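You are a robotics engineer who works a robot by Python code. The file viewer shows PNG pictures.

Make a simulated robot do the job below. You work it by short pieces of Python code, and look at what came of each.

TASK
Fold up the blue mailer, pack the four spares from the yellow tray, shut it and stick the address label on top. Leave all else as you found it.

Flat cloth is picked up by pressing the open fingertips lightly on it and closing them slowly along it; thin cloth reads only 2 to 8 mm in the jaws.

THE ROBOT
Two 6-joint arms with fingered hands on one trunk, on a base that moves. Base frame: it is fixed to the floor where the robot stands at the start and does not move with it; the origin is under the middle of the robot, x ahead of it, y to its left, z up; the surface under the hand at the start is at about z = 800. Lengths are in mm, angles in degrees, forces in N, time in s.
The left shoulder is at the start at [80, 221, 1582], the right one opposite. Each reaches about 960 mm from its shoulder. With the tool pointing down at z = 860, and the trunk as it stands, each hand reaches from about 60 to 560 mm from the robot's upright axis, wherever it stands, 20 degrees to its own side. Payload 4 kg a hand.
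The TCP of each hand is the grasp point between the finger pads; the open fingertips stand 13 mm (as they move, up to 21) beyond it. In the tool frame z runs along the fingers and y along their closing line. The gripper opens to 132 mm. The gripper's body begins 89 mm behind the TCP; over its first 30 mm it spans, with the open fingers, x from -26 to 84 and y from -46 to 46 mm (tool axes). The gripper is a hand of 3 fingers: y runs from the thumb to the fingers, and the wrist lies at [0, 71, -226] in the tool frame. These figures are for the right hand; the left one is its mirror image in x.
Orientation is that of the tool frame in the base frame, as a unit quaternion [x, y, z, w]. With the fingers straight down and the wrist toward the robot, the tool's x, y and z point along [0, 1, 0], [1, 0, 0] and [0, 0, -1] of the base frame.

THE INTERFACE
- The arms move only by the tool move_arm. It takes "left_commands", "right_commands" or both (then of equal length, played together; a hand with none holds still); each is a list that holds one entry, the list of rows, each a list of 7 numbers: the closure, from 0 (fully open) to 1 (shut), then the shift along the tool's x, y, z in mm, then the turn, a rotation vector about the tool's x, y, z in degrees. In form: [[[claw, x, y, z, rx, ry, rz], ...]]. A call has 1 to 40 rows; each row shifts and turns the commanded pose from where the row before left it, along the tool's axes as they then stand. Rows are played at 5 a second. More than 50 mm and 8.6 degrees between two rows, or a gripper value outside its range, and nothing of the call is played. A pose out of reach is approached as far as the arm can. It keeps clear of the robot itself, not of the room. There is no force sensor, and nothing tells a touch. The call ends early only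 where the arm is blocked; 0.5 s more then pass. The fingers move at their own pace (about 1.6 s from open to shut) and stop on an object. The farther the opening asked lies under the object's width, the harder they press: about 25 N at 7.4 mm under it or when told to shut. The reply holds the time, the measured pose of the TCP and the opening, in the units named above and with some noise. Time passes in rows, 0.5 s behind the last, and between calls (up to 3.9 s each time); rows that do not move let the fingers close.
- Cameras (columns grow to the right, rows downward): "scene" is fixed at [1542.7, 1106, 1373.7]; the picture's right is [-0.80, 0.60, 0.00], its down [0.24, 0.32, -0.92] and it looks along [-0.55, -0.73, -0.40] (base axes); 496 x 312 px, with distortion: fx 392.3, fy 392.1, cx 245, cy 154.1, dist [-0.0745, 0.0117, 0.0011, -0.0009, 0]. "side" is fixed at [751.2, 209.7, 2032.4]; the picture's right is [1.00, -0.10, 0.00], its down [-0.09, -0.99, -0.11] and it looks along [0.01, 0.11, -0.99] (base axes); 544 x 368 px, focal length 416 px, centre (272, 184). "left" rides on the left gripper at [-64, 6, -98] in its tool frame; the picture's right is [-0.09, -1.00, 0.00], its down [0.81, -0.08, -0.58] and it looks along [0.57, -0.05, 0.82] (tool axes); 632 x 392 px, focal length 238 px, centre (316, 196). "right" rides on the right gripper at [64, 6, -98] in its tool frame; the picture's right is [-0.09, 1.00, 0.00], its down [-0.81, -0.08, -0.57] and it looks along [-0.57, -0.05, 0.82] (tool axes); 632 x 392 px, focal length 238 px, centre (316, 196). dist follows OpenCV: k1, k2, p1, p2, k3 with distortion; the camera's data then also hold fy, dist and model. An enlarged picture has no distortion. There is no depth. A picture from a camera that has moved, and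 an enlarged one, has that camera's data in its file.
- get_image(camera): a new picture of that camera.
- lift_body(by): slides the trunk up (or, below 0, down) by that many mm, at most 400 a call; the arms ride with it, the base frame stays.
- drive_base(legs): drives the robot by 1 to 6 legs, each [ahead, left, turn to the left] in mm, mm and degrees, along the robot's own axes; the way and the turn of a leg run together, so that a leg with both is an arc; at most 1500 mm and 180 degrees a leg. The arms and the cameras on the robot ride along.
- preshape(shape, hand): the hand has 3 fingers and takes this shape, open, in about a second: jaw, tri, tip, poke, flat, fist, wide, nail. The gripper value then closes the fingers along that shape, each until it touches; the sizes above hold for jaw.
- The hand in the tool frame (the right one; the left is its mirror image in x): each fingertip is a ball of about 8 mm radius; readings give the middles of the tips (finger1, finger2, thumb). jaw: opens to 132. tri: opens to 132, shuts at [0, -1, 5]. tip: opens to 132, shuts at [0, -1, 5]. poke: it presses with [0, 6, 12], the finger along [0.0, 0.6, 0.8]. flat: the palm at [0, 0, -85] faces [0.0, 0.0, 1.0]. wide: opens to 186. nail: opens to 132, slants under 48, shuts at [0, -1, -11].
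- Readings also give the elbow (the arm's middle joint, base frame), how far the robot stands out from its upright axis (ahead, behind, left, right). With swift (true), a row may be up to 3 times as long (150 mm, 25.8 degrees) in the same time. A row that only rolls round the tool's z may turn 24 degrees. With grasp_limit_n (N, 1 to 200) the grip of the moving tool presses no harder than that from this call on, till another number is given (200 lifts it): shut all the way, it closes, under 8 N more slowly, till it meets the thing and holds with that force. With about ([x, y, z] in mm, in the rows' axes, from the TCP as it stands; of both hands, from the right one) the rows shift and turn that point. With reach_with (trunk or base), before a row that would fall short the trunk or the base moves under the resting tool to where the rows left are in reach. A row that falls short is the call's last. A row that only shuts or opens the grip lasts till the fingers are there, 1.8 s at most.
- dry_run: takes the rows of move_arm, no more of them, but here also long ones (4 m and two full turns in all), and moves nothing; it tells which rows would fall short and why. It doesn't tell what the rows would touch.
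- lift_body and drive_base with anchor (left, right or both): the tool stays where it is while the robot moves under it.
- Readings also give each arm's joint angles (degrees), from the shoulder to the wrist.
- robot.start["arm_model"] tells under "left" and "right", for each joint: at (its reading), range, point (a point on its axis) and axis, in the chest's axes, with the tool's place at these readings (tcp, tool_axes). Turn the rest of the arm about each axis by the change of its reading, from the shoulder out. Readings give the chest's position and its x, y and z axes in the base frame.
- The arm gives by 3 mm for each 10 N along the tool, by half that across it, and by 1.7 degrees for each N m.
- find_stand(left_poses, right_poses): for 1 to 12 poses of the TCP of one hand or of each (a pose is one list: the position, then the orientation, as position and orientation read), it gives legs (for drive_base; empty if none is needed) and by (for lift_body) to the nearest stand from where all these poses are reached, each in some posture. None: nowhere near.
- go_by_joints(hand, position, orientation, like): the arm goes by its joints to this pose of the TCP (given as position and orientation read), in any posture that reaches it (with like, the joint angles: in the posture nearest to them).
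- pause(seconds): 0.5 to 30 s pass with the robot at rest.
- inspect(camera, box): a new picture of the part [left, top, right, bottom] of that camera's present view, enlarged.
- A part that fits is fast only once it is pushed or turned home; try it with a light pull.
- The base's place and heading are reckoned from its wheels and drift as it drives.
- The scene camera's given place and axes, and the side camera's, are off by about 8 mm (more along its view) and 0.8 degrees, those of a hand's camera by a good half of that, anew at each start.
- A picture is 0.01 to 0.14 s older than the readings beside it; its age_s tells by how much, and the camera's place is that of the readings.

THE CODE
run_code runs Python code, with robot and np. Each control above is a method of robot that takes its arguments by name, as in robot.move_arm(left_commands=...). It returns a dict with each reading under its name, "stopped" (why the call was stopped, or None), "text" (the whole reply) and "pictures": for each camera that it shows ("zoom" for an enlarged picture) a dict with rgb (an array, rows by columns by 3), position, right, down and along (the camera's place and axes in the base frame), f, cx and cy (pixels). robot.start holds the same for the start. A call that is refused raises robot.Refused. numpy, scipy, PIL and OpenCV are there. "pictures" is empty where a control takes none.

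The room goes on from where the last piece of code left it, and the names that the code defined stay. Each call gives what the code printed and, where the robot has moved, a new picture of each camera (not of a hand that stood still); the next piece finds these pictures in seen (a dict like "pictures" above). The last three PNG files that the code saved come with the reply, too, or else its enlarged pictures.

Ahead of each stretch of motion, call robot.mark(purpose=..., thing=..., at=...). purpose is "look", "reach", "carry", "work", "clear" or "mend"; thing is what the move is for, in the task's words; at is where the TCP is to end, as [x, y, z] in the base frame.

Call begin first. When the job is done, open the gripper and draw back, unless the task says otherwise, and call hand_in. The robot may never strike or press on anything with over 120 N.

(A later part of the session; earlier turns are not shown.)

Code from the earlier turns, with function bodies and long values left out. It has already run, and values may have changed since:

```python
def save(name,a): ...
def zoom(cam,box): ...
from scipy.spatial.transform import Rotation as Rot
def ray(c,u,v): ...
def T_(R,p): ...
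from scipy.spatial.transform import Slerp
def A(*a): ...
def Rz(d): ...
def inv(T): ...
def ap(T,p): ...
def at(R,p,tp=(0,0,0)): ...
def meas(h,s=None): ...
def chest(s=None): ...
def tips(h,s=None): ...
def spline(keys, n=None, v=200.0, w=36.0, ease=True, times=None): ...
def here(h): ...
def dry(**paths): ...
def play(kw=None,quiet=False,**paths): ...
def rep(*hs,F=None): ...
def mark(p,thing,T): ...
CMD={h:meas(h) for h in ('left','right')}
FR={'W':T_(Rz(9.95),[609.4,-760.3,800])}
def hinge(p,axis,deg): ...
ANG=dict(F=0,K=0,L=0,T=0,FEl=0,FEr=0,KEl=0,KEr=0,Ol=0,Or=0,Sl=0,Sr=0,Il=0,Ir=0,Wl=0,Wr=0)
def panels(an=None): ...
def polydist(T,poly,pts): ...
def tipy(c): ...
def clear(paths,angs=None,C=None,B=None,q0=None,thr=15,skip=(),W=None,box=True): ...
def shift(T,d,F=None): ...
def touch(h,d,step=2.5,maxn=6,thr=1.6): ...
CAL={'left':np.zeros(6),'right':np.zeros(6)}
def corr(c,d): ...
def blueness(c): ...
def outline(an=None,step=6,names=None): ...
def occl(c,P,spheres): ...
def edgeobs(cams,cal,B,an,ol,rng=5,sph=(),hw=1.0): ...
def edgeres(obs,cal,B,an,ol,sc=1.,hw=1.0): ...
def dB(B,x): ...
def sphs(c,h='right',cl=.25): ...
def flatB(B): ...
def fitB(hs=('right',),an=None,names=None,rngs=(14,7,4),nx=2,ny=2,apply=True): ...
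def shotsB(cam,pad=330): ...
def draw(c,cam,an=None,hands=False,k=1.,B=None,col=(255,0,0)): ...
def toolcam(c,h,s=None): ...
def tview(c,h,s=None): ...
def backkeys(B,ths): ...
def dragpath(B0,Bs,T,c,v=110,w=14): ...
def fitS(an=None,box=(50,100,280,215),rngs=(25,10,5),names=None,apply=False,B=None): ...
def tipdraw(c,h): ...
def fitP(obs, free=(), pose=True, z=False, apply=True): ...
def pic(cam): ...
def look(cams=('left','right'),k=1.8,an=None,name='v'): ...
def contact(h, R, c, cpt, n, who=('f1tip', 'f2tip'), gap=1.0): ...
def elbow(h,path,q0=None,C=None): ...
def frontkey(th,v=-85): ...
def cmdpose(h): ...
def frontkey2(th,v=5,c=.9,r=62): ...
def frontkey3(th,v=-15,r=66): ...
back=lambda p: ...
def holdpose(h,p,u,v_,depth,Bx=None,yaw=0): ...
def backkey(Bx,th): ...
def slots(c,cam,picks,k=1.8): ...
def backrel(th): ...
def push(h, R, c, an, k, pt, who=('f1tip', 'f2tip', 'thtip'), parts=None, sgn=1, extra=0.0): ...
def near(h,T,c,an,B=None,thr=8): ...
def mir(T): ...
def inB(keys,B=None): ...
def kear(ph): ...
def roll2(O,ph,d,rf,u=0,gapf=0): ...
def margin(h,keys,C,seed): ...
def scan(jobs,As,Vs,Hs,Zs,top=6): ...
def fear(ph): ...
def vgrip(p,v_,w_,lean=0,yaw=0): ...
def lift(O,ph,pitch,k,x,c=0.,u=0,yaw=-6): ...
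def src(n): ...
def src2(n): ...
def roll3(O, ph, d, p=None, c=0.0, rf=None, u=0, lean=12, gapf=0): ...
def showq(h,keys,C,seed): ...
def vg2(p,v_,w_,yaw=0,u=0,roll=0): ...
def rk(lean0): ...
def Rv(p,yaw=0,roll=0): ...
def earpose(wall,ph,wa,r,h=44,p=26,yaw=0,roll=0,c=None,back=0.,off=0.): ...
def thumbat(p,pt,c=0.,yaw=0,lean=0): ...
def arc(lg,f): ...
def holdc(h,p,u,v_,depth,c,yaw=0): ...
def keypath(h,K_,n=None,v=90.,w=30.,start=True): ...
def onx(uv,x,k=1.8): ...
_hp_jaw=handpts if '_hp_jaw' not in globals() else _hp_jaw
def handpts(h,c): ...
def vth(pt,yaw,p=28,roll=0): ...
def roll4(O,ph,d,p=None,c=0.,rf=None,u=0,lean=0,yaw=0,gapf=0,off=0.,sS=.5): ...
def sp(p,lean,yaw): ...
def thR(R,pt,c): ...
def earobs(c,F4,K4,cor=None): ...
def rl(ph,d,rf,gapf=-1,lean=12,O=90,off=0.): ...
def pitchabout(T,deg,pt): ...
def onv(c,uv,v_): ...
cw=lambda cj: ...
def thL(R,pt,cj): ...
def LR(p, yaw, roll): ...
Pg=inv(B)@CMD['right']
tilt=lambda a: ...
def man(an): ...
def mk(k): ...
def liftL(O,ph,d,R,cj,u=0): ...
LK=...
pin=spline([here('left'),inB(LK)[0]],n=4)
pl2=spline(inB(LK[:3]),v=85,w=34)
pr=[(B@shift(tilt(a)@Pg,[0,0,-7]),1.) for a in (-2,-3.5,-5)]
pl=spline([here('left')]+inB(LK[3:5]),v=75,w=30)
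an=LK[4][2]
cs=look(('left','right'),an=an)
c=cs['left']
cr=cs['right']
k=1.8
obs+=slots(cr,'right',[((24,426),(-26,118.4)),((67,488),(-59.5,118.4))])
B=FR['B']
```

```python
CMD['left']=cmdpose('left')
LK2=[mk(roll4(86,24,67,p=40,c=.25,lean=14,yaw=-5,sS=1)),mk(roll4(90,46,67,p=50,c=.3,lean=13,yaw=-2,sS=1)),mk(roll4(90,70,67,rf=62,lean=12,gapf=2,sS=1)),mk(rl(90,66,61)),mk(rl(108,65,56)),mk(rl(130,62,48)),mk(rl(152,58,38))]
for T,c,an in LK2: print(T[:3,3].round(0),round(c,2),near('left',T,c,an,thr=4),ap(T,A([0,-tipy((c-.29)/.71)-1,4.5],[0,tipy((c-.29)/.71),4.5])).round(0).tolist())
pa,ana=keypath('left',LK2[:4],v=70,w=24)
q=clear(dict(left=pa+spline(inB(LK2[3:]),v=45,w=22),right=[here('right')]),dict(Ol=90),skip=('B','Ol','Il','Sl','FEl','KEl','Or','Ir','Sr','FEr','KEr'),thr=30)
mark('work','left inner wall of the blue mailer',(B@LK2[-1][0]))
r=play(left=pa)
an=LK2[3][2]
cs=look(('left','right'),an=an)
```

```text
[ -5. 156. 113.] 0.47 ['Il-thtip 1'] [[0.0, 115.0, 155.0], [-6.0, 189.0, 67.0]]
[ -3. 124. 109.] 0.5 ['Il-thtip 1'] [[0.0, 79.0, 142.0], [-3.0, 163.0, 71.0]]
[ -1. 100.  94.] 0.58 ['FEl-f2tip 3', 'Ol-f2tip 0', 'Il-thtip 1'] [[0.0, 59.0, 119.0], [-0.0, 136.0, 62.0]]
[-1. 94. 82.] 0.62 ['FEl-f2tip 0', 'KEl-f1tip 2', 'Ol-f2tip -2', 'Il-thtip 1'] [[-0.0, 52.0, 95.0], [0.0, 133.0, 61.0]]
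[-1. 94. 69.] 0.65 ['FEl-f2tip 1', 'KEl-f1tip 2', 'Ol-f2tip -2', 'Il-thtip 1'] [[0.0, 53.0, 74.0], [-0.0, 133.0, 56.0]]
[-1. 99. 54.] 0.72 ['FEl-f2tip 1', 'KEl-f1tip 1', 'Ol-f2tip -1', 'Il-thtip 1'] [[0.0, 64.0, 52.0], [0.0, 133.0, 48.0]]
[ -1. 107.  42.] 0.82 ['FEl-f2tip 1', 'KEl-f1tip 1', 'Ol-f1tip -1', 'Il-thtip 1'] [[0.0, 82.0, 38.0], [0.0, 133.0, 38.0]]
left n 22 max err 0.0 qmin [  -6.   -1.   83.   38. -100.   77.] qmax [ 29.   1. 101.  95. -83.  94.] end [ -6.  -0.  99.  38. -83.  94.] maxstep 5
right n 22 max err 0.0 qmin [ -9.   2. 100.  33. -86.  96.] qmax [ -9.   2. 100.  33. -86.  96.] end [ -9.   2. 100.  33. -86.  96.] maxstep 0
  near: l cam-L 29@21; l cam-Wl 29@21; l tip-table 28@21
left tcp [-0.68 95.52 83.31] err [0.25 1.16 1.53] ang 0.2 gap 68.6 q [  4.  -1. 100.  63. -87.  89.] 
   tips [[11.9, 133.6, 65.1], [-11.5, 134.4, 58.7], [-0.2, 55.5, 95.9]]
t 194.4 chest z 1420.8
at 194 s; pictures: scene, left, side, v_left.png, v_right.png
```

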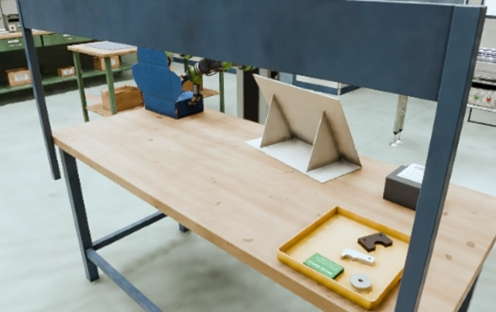

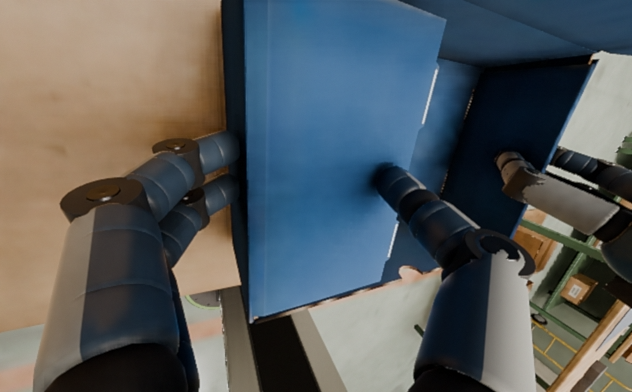

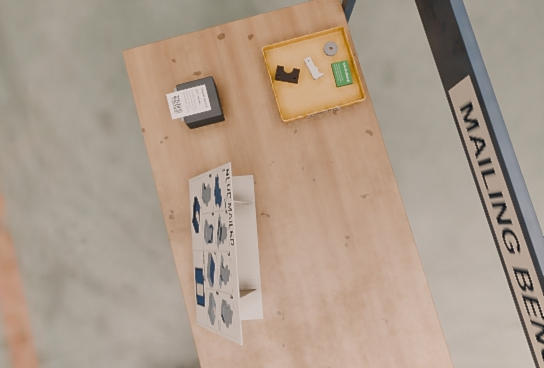

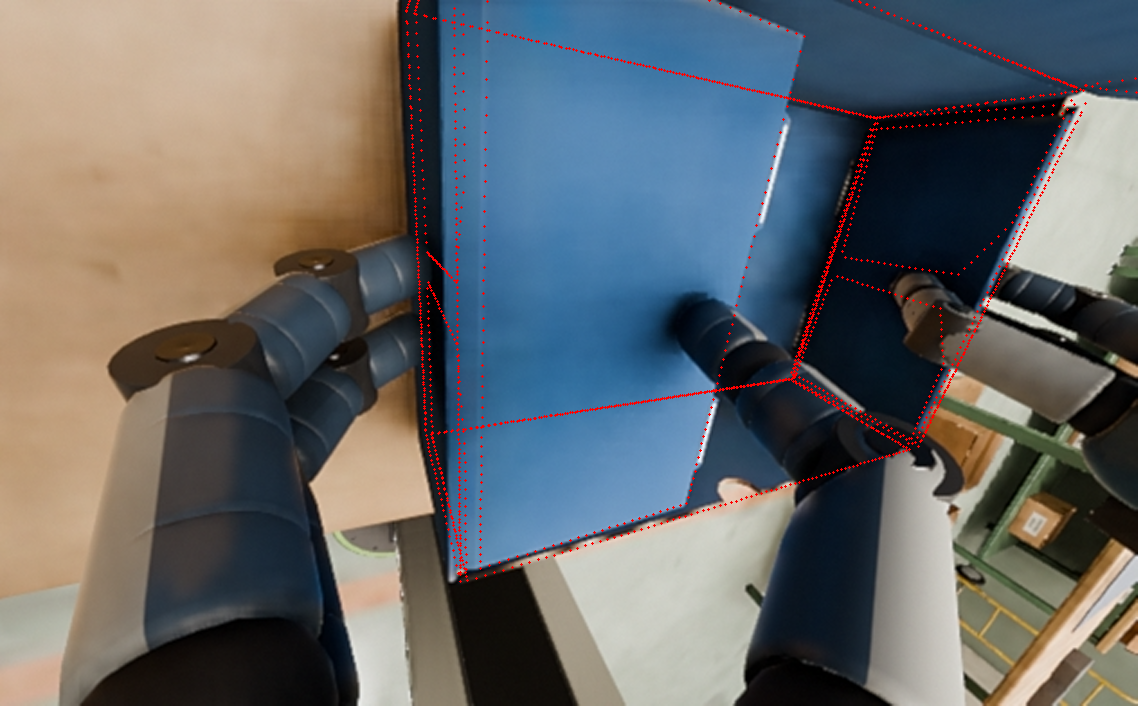

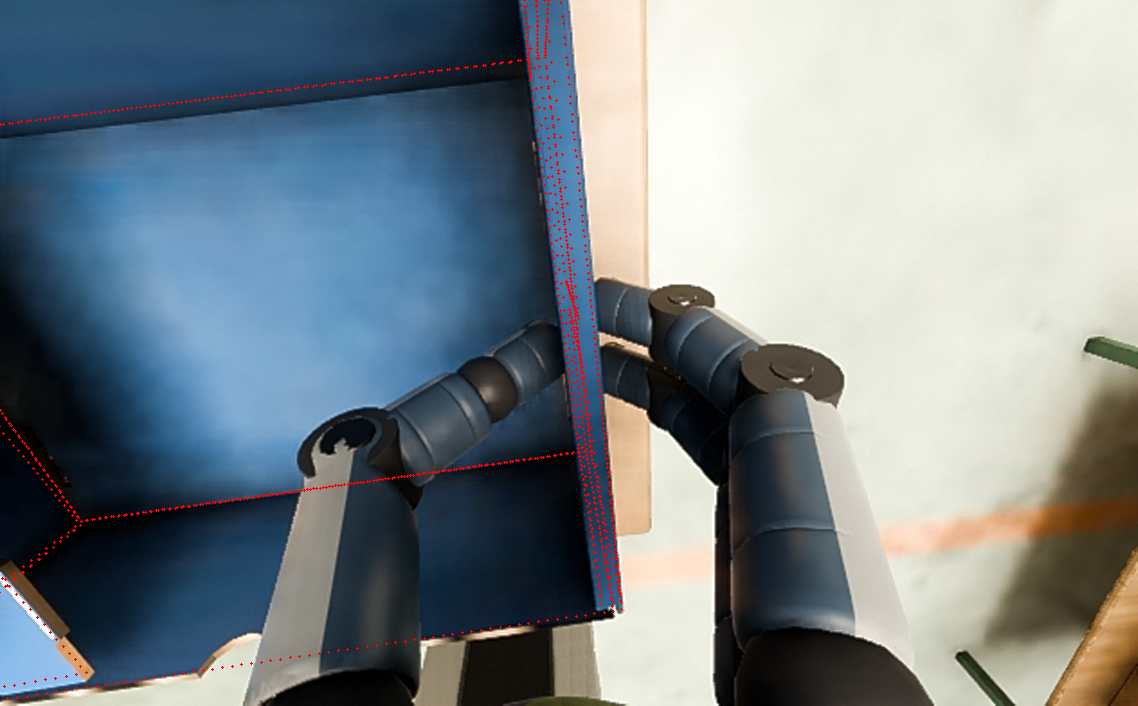

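```python
pa,ana=keypath('left',LK2[4:],v=45,w=22)
r=play(left=pa)
an=LK2[-1][2]
cs=look(('left',),an=an)
```

```text
left tcp [ -1.71 108.96  45.41] err [-0.77  1.48  3.13] ang 0.5 gap 31.5 q [ -6.  -1. 101.  37. -83.  95.] 
   tips [[10.6, 132.6, 44.1], [-12.7, 134.9, 39.3], [-1.3, 95.1, 45.3]]
t 196.8 chest z 1421.9
at 197 s; pictures: scene, left, side, v_left.png
```

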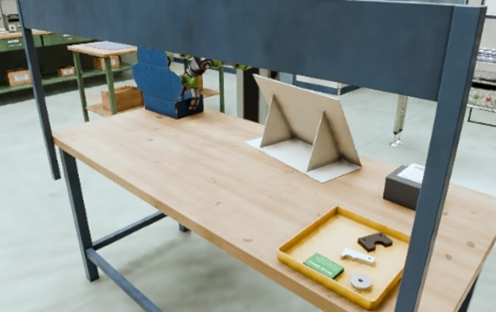

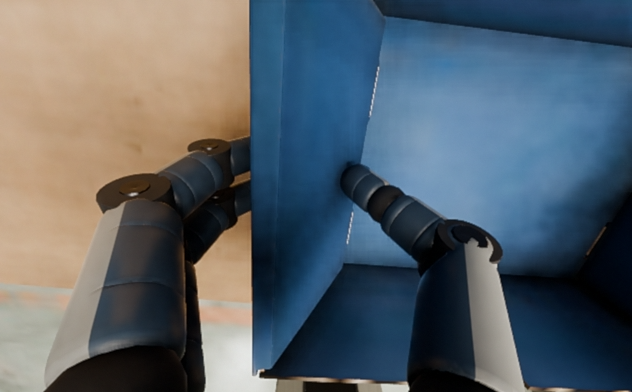

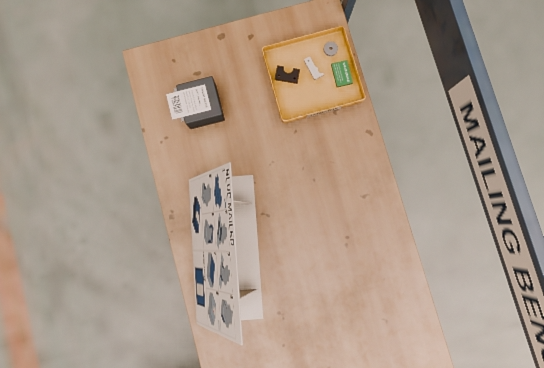

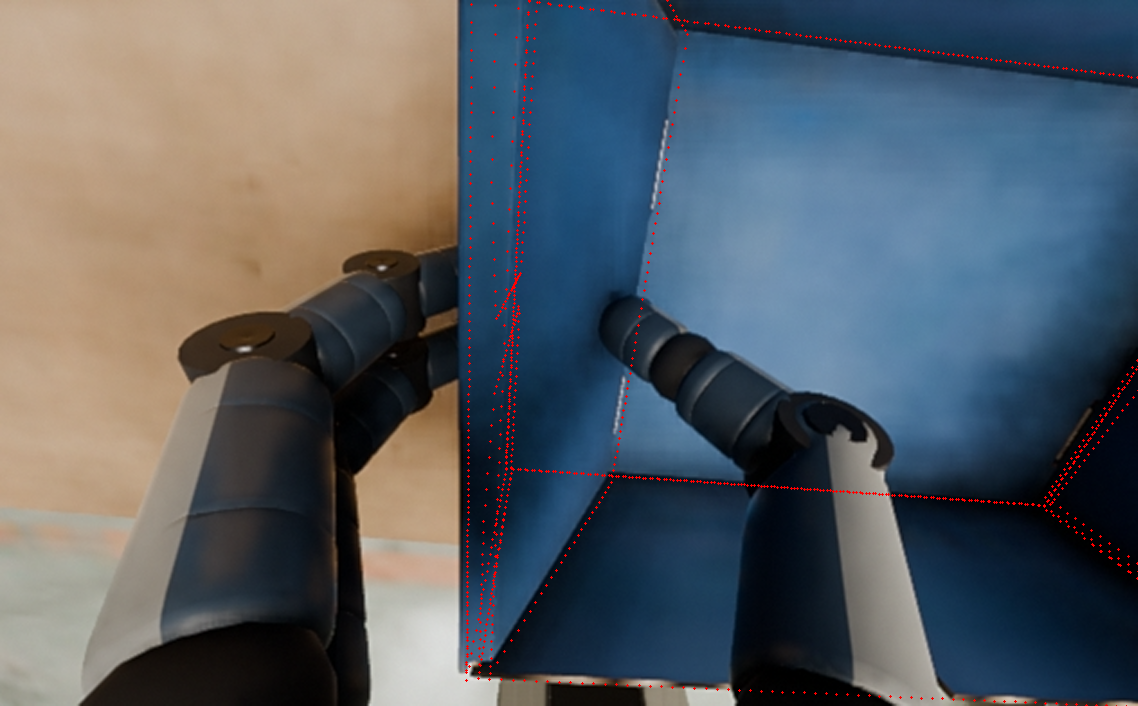

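```python
def spL(p,lean,yaw=0): return mir(T_(sp(p,lean,yaw),[0,0,0]))[:3,:3]
Mm=inv(B)@meas('left');print(ap(Mm,[0,0,3]),Mm[:3,2],r['left_fingertips'])
K1=at(spL(86,12),[-1,114,41],[0,0,3]);K2=at(spL(79,12),[-1,120.5,40],[0,0,3]);K3=at(spL(77,12),[-1,122,40],[0,0,3])
pa=spline([here('left'),(B@K1,.91),(B@K2,1.),(B@K3,1.)],times=[.5,.6,.4],n=8)
r=play(left=pa+[pa[-1]])
an=dict(Ol=90,Sl=90,Il=90,FEl=90,KEl=90)
cs=look(('left','right'),an=an)
```

```text
[ -1.07 109.    42.48] [ 0.21  0.01 -0.98] [[-11.8, 23.6, 4.2], [12.0, 25.9, 4.0], [-0.4, -13.9, 0.0]]
left tcp [ -2.26 119.42  42.61] err [-0.63 -3.24 -0.25] ang 0.4 gap 26.5 q [  3.  -1.  98.  53. -86.  86.] 
   tips [[10.6, 135.1, 38.7], [-13.8, 136.1, 33.5], [-2.0, 103.5, 44.9]]
t 199.3 chest z 1423.0
at 199 s; pictures: scene, left, side, v_left.png, v_right.png
```

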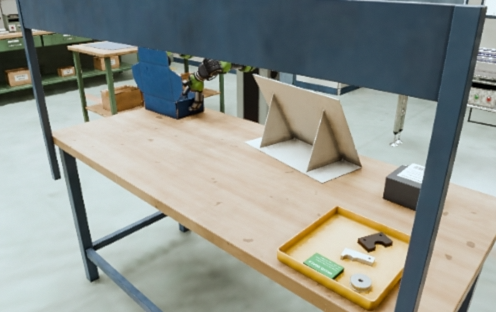

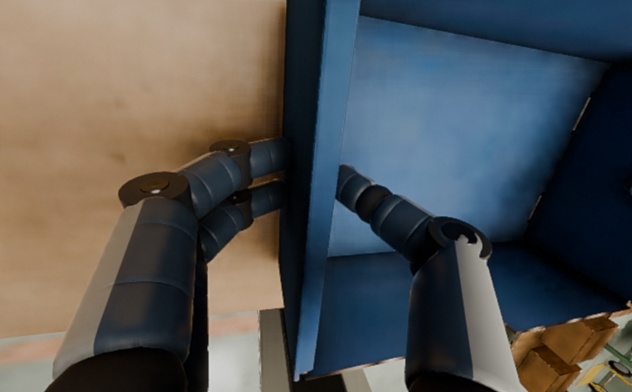

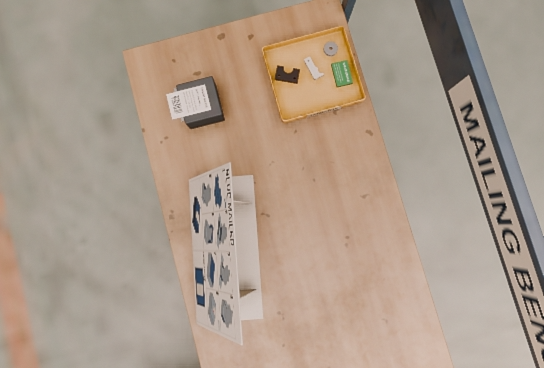

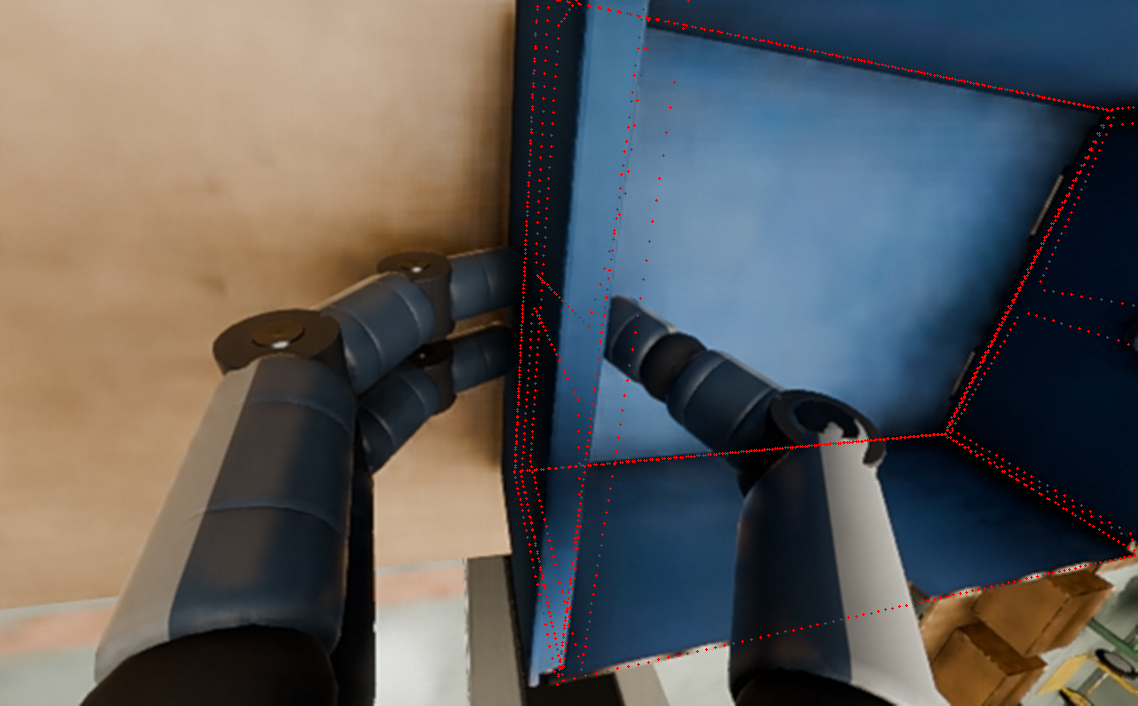

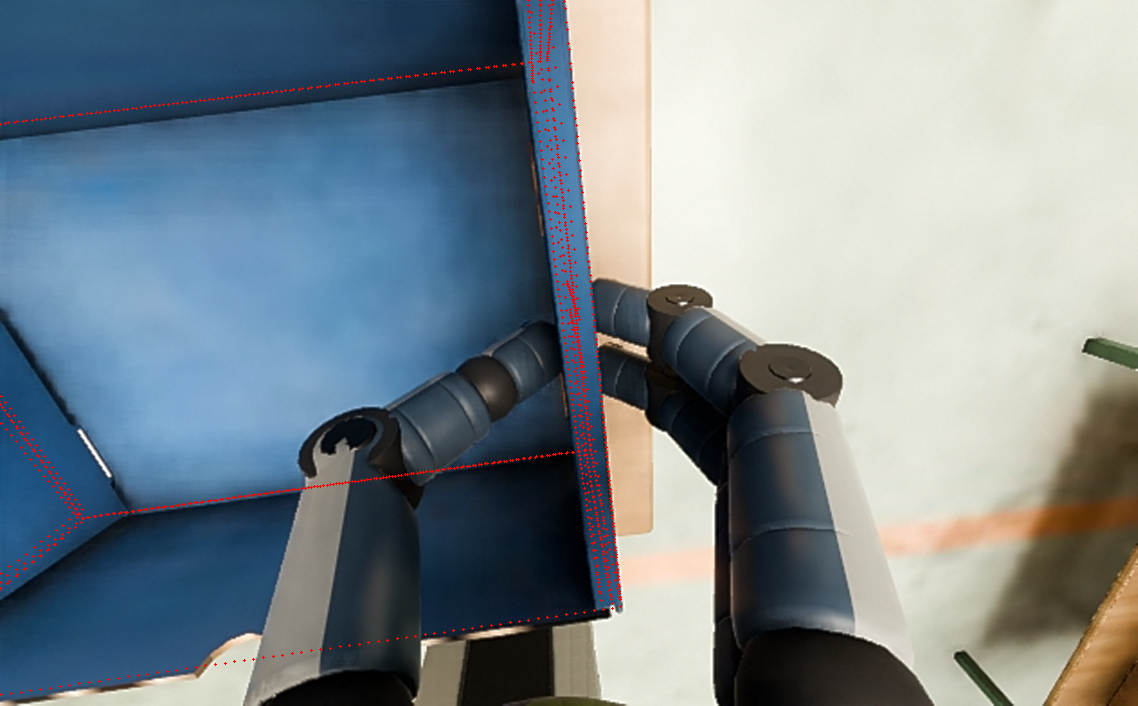

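```python
K0=at(spL(84,12),[-1,112,41],[0,0,3]);K1=at(spL(90,12),[-1,110,21],[0,0,3.5]);K2=at(spL(86,12),[-1,115,22.5],[0,0,3.5]);K3=at(spL(80,12),[-1,120,24],[0,0,3]);K4=at(spL(76,12),[-1,121.5,24.5],[0,0,3])
ks=[here('left'),(B@K0,.85),(B@K1,.82),(B@K2,.92),(B@K3,1.),(B@K4,1.)]
print([near('left',inv(B)@T,c,dict(Ol=90,Sl=90,Il=70),thr=3) for T,c in ks[1:]])
pa=spline(ks,times=[.45,.6,.45,.5,.4],n=12,ease=False)
mark('mend','left inner wall of the blue mailer',pa[-1][0])
r=play(left=pa+[pa[-1]]);print(r['left_fingertips'])
cs=look(('left','right'),an=an)
```

```text
[['FEl-f2tip 1', 'KEl-f1tip 1', 'Ol-f2tip -0'], ['FEl-f2tip 2', 'KEl-f1tip 2', 'Ol-f1tip 1', 'Il-thtip 0'], ['FEl-f2tip -2', 'KEl-f1tip -2', 'Ol-f2tip -4', 'Il-th -7'], ['FEl-f2tip -5', 'KEl-f1tip -5', 'Ol-f2tip -7', 'Il-th -7'], ['FEl-f2tip -4', 'KEl-f1tip -3', 'Ol-f2tip -5', 'Il-th -9']]
left tcp [ -1.28 123.41  26.71] err [ 0.35  1.2  -0.64] ang 0.4 gap 15.4 q [  4.  -2.  94.  54. -84.  83.] 
   tips [[11.3, 136.0, 22.6], [-11.8, 135.5, 17.5], [-0.9, 114.4, 29.4]]
t 202.7 chest z 1420.6
[[-12.2, 13.1, 3.6], [11.5, 14.0, 3.8], [-0.4, -9.4, -0.4]]
at 203 s; pictures: scene, left, side, v_left.png, v_right.png
```

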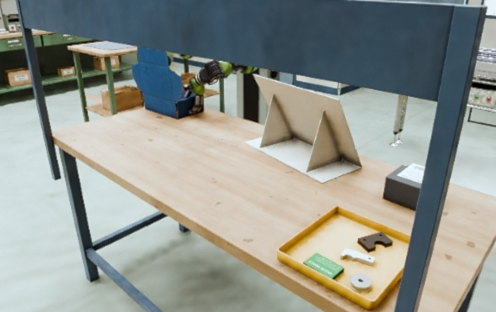

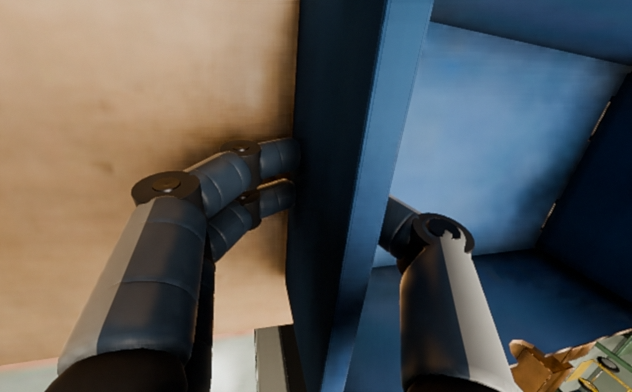

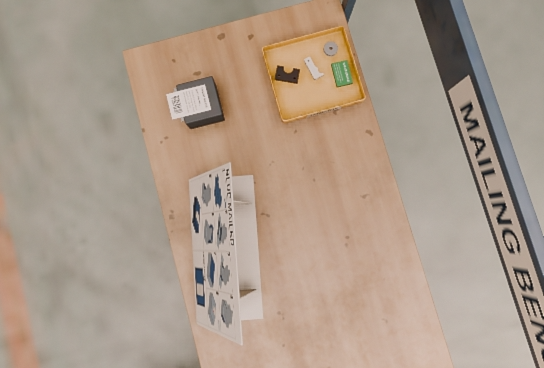

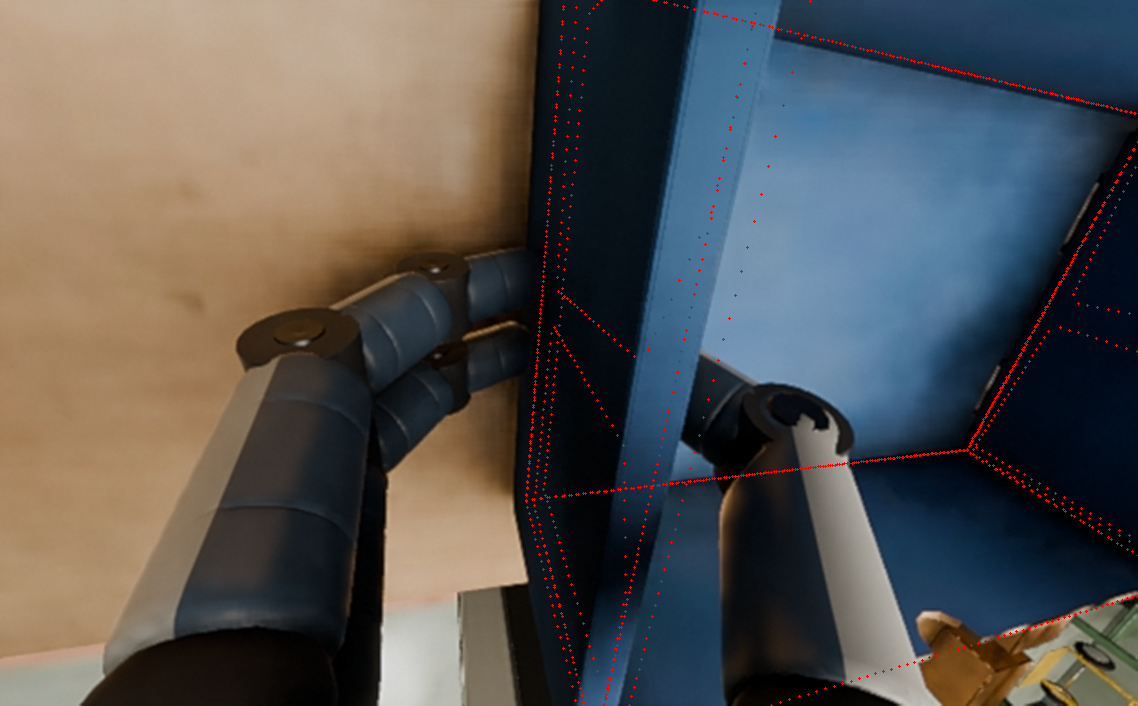

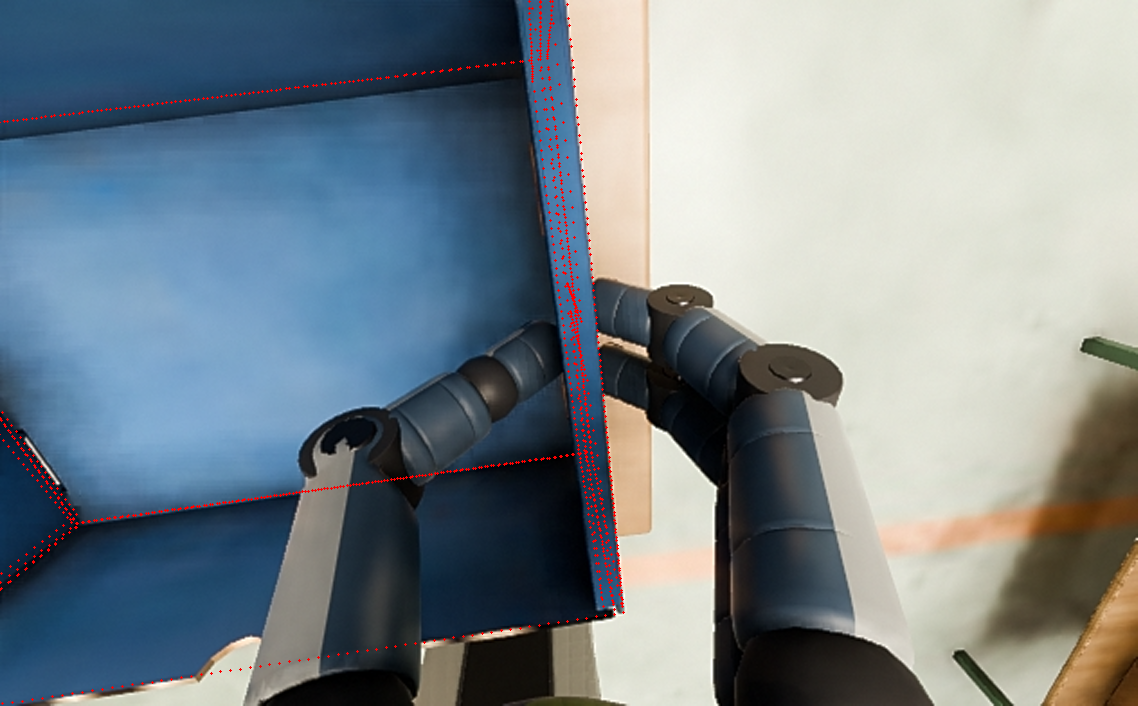

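```python
z=zoom('right',[0,222,66,296]);a=np.clip(z['rgb']*1.3,0,255)
z2=zoom('left',[570,85,632,160]);z3=zoom('left',[520,180,590,255])
save('a.png',a);save('b.png',np.hstack([np.clip(z2['rgb']*2.5,0,255),np.clip(z3['rgb']*2.5,0,255)]))
```

```text
at 203 s; pictures: a.png, b.png
```

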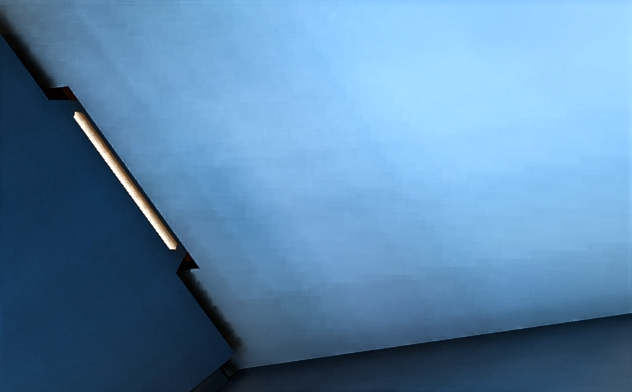

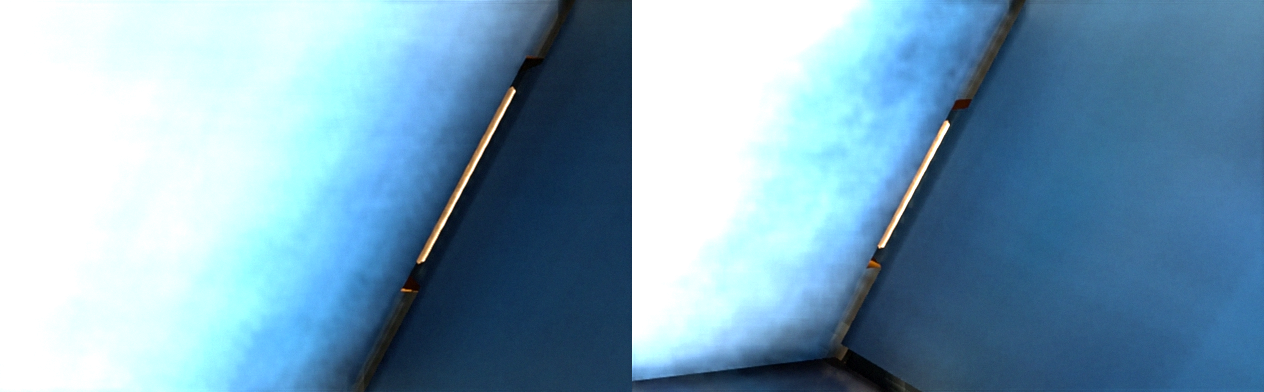

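```python
Tc=inv(B)@CMD['left'];Mm=inv(B)@meas('left');mid=ap(Mm,[0,0,2])
T2=shift(pitchabout(Tc,14,mid),[0,0.5,-5]);print(ap(T2,A([0,-11,2],[0,11,2])).round(1))
pa=spline([here('left'),(B@T2,1.)],n=5)
mark('work','left inner wall of the blue mailer',pa[-1][0])
r=play(left=pa+[pa[-1]])
z=zoom('right',[0,222,66,296]);save('a.png',np.clip(z['rgb']*1.3,0,255))
```

```text
[[ -1.2 111.1  20.1]
 [ -1.2 133.1  20.1]]
left tcp [ -1.22 121.35  23.61] err [ 0.4  -0.77  1.51] ang 0.3 gap 14.4 q [ -4.  -1.  98.  39. -82.  91.] 
   tips [[11.4, 135.8, 22.5], [-11.7, 135.3, 17.5], [-1.4, 114.6, 23.3]]
t 204.2 chest z 1421.3
at 204 s; pictures: scene, left, side, a.png
```

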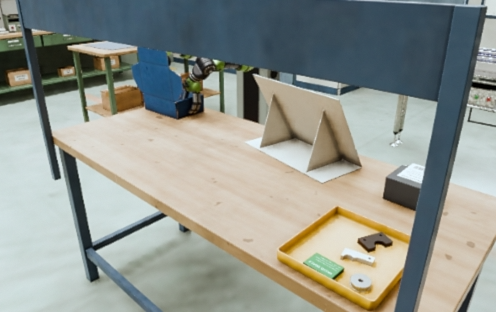

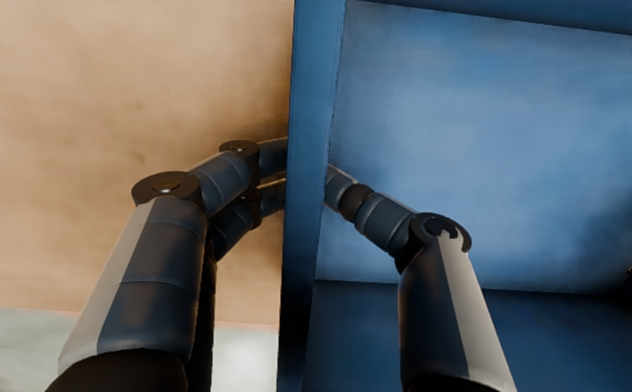

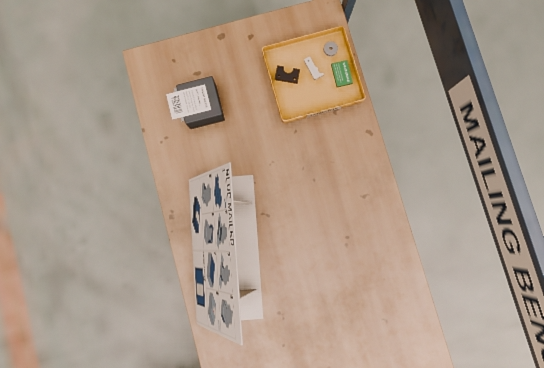

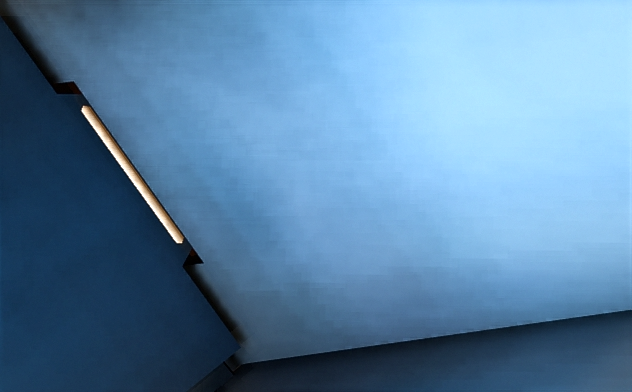

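```python
Bi=inv(B)
def onw(c,uv,w_):
    o,d=ray(c,*uv);o=ap(Bi,o);d=Bi[:3,:3]@d;return (o+d*(w_-o[2])/d[2]).round(1),round(np.degrees(np.arctan2(-d[2],abs(d[1]))))
cz=corr(z,CAL['right'])
for nm,uv in [('slot edge far',(76,82)),('slot edge near',(203,263)),('ridge far',(84,108)),('ridge near',(181,241)),('I edge far',(57,93)),('I edge near',(183,265))]: print(nm,onw(cz,uv,1.))
cz=corr(z2,CAL['left'])
for nm,uv in [('slot edge far',(528,58)),('slot edge near',(401,290)),('ridge far',(514,89)),('ridge near',(420,262)),('I edge far',(541,66)),('I edge near',(419,293))]: print('R',nm,onw(cz,uv,1.))
```

```text
slot edge far (array([-28.7, 115.7,   1. ]), 37)
slot edge near (array([-62. , 116.1,   1. ]), 37)
ridge far (array([-33. , 117.1,   1. ]), 37)
ridge near (array([-57.5, 116.9,   1. ]), 37)
I edge far (array([-30. , 119.2,   1. ]), 37)
I edge near (array([-61.9, 119.1,   1. ]), 37)
R slot edge far (array([  59.7, -109.6,    1. ]), 26)
R slot edge near (array([  26.6, -109.2,    1. ]), 26)
R ridge far (array([  55.6, -110.2,    1. ]), 26)
R ridge near (array([  30.8, -110.1,    1. ]), 26)
R I edge far (array([  58.9, -113.4,    1. ]), 26)
R I edge near (array([  26.3, -113.8,    1. ]), 26)
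at 204 s; pictures: none, as the robot has not moved
```

```python
ANG.update(Ol=89,Sl=90,Il=90,Or=89,FEl=90,KEl=90,L=-1)
c=zoom('scene',[110,30,240,130]); save('z.png',draw(c,'scene',k=2.0))
B=FR['B'];C=chest()
def wingpose(ph,L,r,s_=76,p=20,yaw=0,roll=0,c=None,back=0.,off=0.):
    # left hand, jaw closure; fingers on the wing's outer face, thumb behind the lid
    an={'L':L,'Wl':ph};pan=panels(an);R=Rv(p,yaw,roll);Te,poly=pan['Wl'];n_e=-Te[:3,2]
    for d in np.arange(40,0,-.5):
        a=ap(Te,[164+s_,114+r,-d]);cc=c
        if c is None:
            Tw=pan['L'][0];n=-Tw[:3,2];d0=(a-ap(Tw,[200,0,0]))@n
            gap=(10+back-d0)/(-R[:,1]@n);cc=float(np.clip(1-(gap/2-8.3)/66,0,1))
        T=at(R,a,[0,tipy(cc)+.3,4.5]);P,N=_hp_jaw('left',cc);P=np.c_[ap(T,P[:,:3]),P[:,3]]
        m=np.array([x[:2] in ('f1','f2') for x in N])
        if (polydist(Te,poly,P[m,:3])-P[m,3]-1).min()<=0: break
    return shift(T,n_e*off),cc,an
WK=[wingpose(0,-1,58,c=.28,off=10,yaw=10),wingpose(12,6,58,c=.27,yaw=9),wingpose(32,13,56,c=.25,yaw=7),wingpose(60,13,52,c=.27,yaw=4),wingpose(90,8,46,c=.3,yaw=2),wingpose(118,2,43,back=14),wingpose(140,0,41),wingpose(158,0,40)]
for T,c_,an in WK: print(T[:3,3].round(0),round(c_,2),near('left',T,cw(c_),an,thr=8))
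for d in ([0,0,0],[20,45,0]):
    Bx=B@T_(np.eye(3),d);print(d)
    showq('left',inB(WK,Bx)[::2],C,[16,20,50,80,-55,150]);showq('right',inB([(mir(k[0]),k[1]) for k in WK],Bx)[::2],C,[16,20,50,80,-55,150])
```

```text
[176. 186. 157.] 0.28 []
[138. 186. 159.] 0.27 ['Wl-f2 -0']
[110. 178. 155.] 0.25 ['Wl-f2tip -0']
[ 92. 158. 152.] 0.27 ['Wl-f2tip -0']
[ 90. 133. 156.] 0.3 ['Wl-f2tip -0']
[ 79. 109. 161.] 0.61 ['Wl-f2tip -0']
[ 79.  94. 161.] 0.78 ['L-thtip 0', 'Wl-f2tip -0']
[ 85.  85. 161.] 0.87 ['L-thtip 0', 'Wl-f2tip -0']
[0, 0, 0]
    l [ 19.  22.  65.  74. -56. 174.] e0 elbow [ 244.  277. -331.]
    l [ 21.  13.  78.  72. -62. 176.] e0 elbow [ 188.  261. -356.]
    l [ 17.  11.  81.  72. -63. 177.] e0 elbow [ 179.  249. -360.]
    l [ 12.   9.  84.  71. -61. 180.] e0 elbow [ 170.  238. -364.]
    r [ 16.  26.  59.  75. -57. 171.] e0 elbow [ 266. -279. -320.]
    r [ 18.  16.  74.  73. -62. 175.] e0 elbow [ 209. -267. -350.]
    r [ 14.  14.  77.  72. -64. 176.] e0 elbow [ 199. -254. -355.]
    r [ 10.  12.  81.  71. -62. 178.] e0 elbow [ 188. -243. -359.]
[20, 45, 0]
    l [ 23.  29.  54.  76. -59. 168.] e0 elbow [ 275.  303. -308.]
    l [ 25.  19.  70.  74. -65. 172.] e0 elbow [ 218.  285. -342.]
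    l [ 21.  16.  74.  74. -66. 173.] e0 elbow [ 207.  269. -349.]
    l [ 17.  14.  78.  72. -65. 176.] e0 elbow [ 196.  255. -354.]
    r [ 11.  27.  57.  75. -51. 172.] e0 elbow [ 279. -264. -315.]
    r [ 12.  17.  72.  72. -57. 176.] e0 elbow [ 219. -255. -347.]
    r [  8.  15.  75.  72. -58. 177.] e0 elbow [ 211. -243. -352.]
    r [  4.  14.  78.  70. -56. 180.] e0 elbow [ 203. -232. -355.]
at 204 s; pictures: z.png
```

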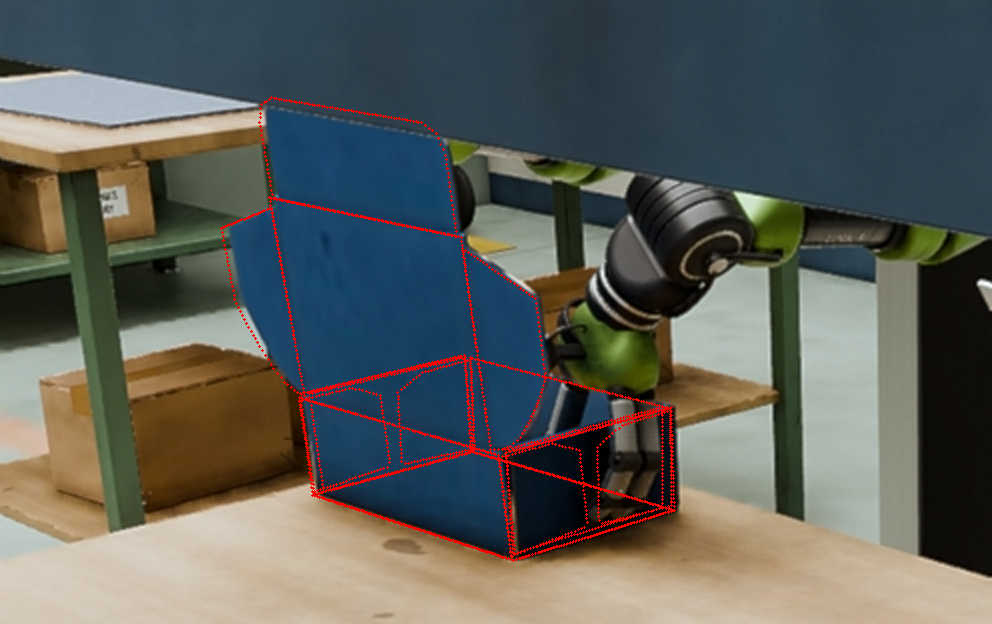

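```python
B=FR['B'];Bi=inv(B)
Ml,Mr=Bi@meas('left'),Bi@meas('right');Cl,Cr=Bi@cmdpose('left'),Bi@cmdpose('right');CMD['left']=B@Cl;CMD['right']=B@Cr
gl=T_(Cl[:3,:3],Ml[:3,3]);gr=hinge(ap(Mr,[0,0,2]),[1,0,0],3)@T_(Cr[:3,:3],Mr[:3,3])
B3=FR['W']@T_(Rz(1.0),[160,190,0.79])
def bp(t,z): 
    T=T_(Slerp([0,1],Rot.from_matrix([B[:3,:3],B3[:3,:3]]))(t).as_matrix(),B[:3,3]*(1-t)+B3[:3,3]*t);return shift(T,[0,0,z])
Bs=[bp(0,0),bp(.1,4),bp(.35,6),bp(.65,6),bp(.9,4),bp(1,0),bp(1,-1.5)]
pl=[(b@gl,1.) for b in Bs];pr=[(b@gr,1.) for b in Bs]
r=dry(left=pl,right=pr)
mark('carry','blue mailer',pl[-1][0])
r=play(left=pl,right=pr)
FR['B']=B3;B=B3
cs=look(('left','right'))
```

```text
DRY: every row is in reach
left fingertips at the last pose, as now bent (base frame): [[724.0, -402.0, 822.0], [701.0, -407.0, 817.0], [716.0, -425.0, 823.0]]
right fingertips at the last pose, as now bent (base frame): [[775.0, -663.0, 861.0], [753.0, -667.0, 855.0], [760.0, -645.0, 860.0]]
left tcp [ 28.14 166.57  23.51] err [ 0.55 -0.66  1.4 ] ang 0.1 gap 14.4 q [  3.   3.  93.  40. -87.  84.] 
   tips [[41.2, 180.7, 22.4], [18.0, 180.8, 17.4], [27.7, 159.9, 23.2]]
right tcp [ 23.54 -71.86  62.11] err [ 1.56 -0.67  2.7 ] ang 0.2 gap 15.4 q [-13.   5.  97.  34. -82. 101.] 
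   tips [[35.3, -84.6, 61.9], [12.2, -84.7, 56.6], [23.4, -63.8, 62.2]]
t 206.1 chest z 1421.3
at 206 s; pictures: scene, right, left, side, v_left.png, v_right.png
```

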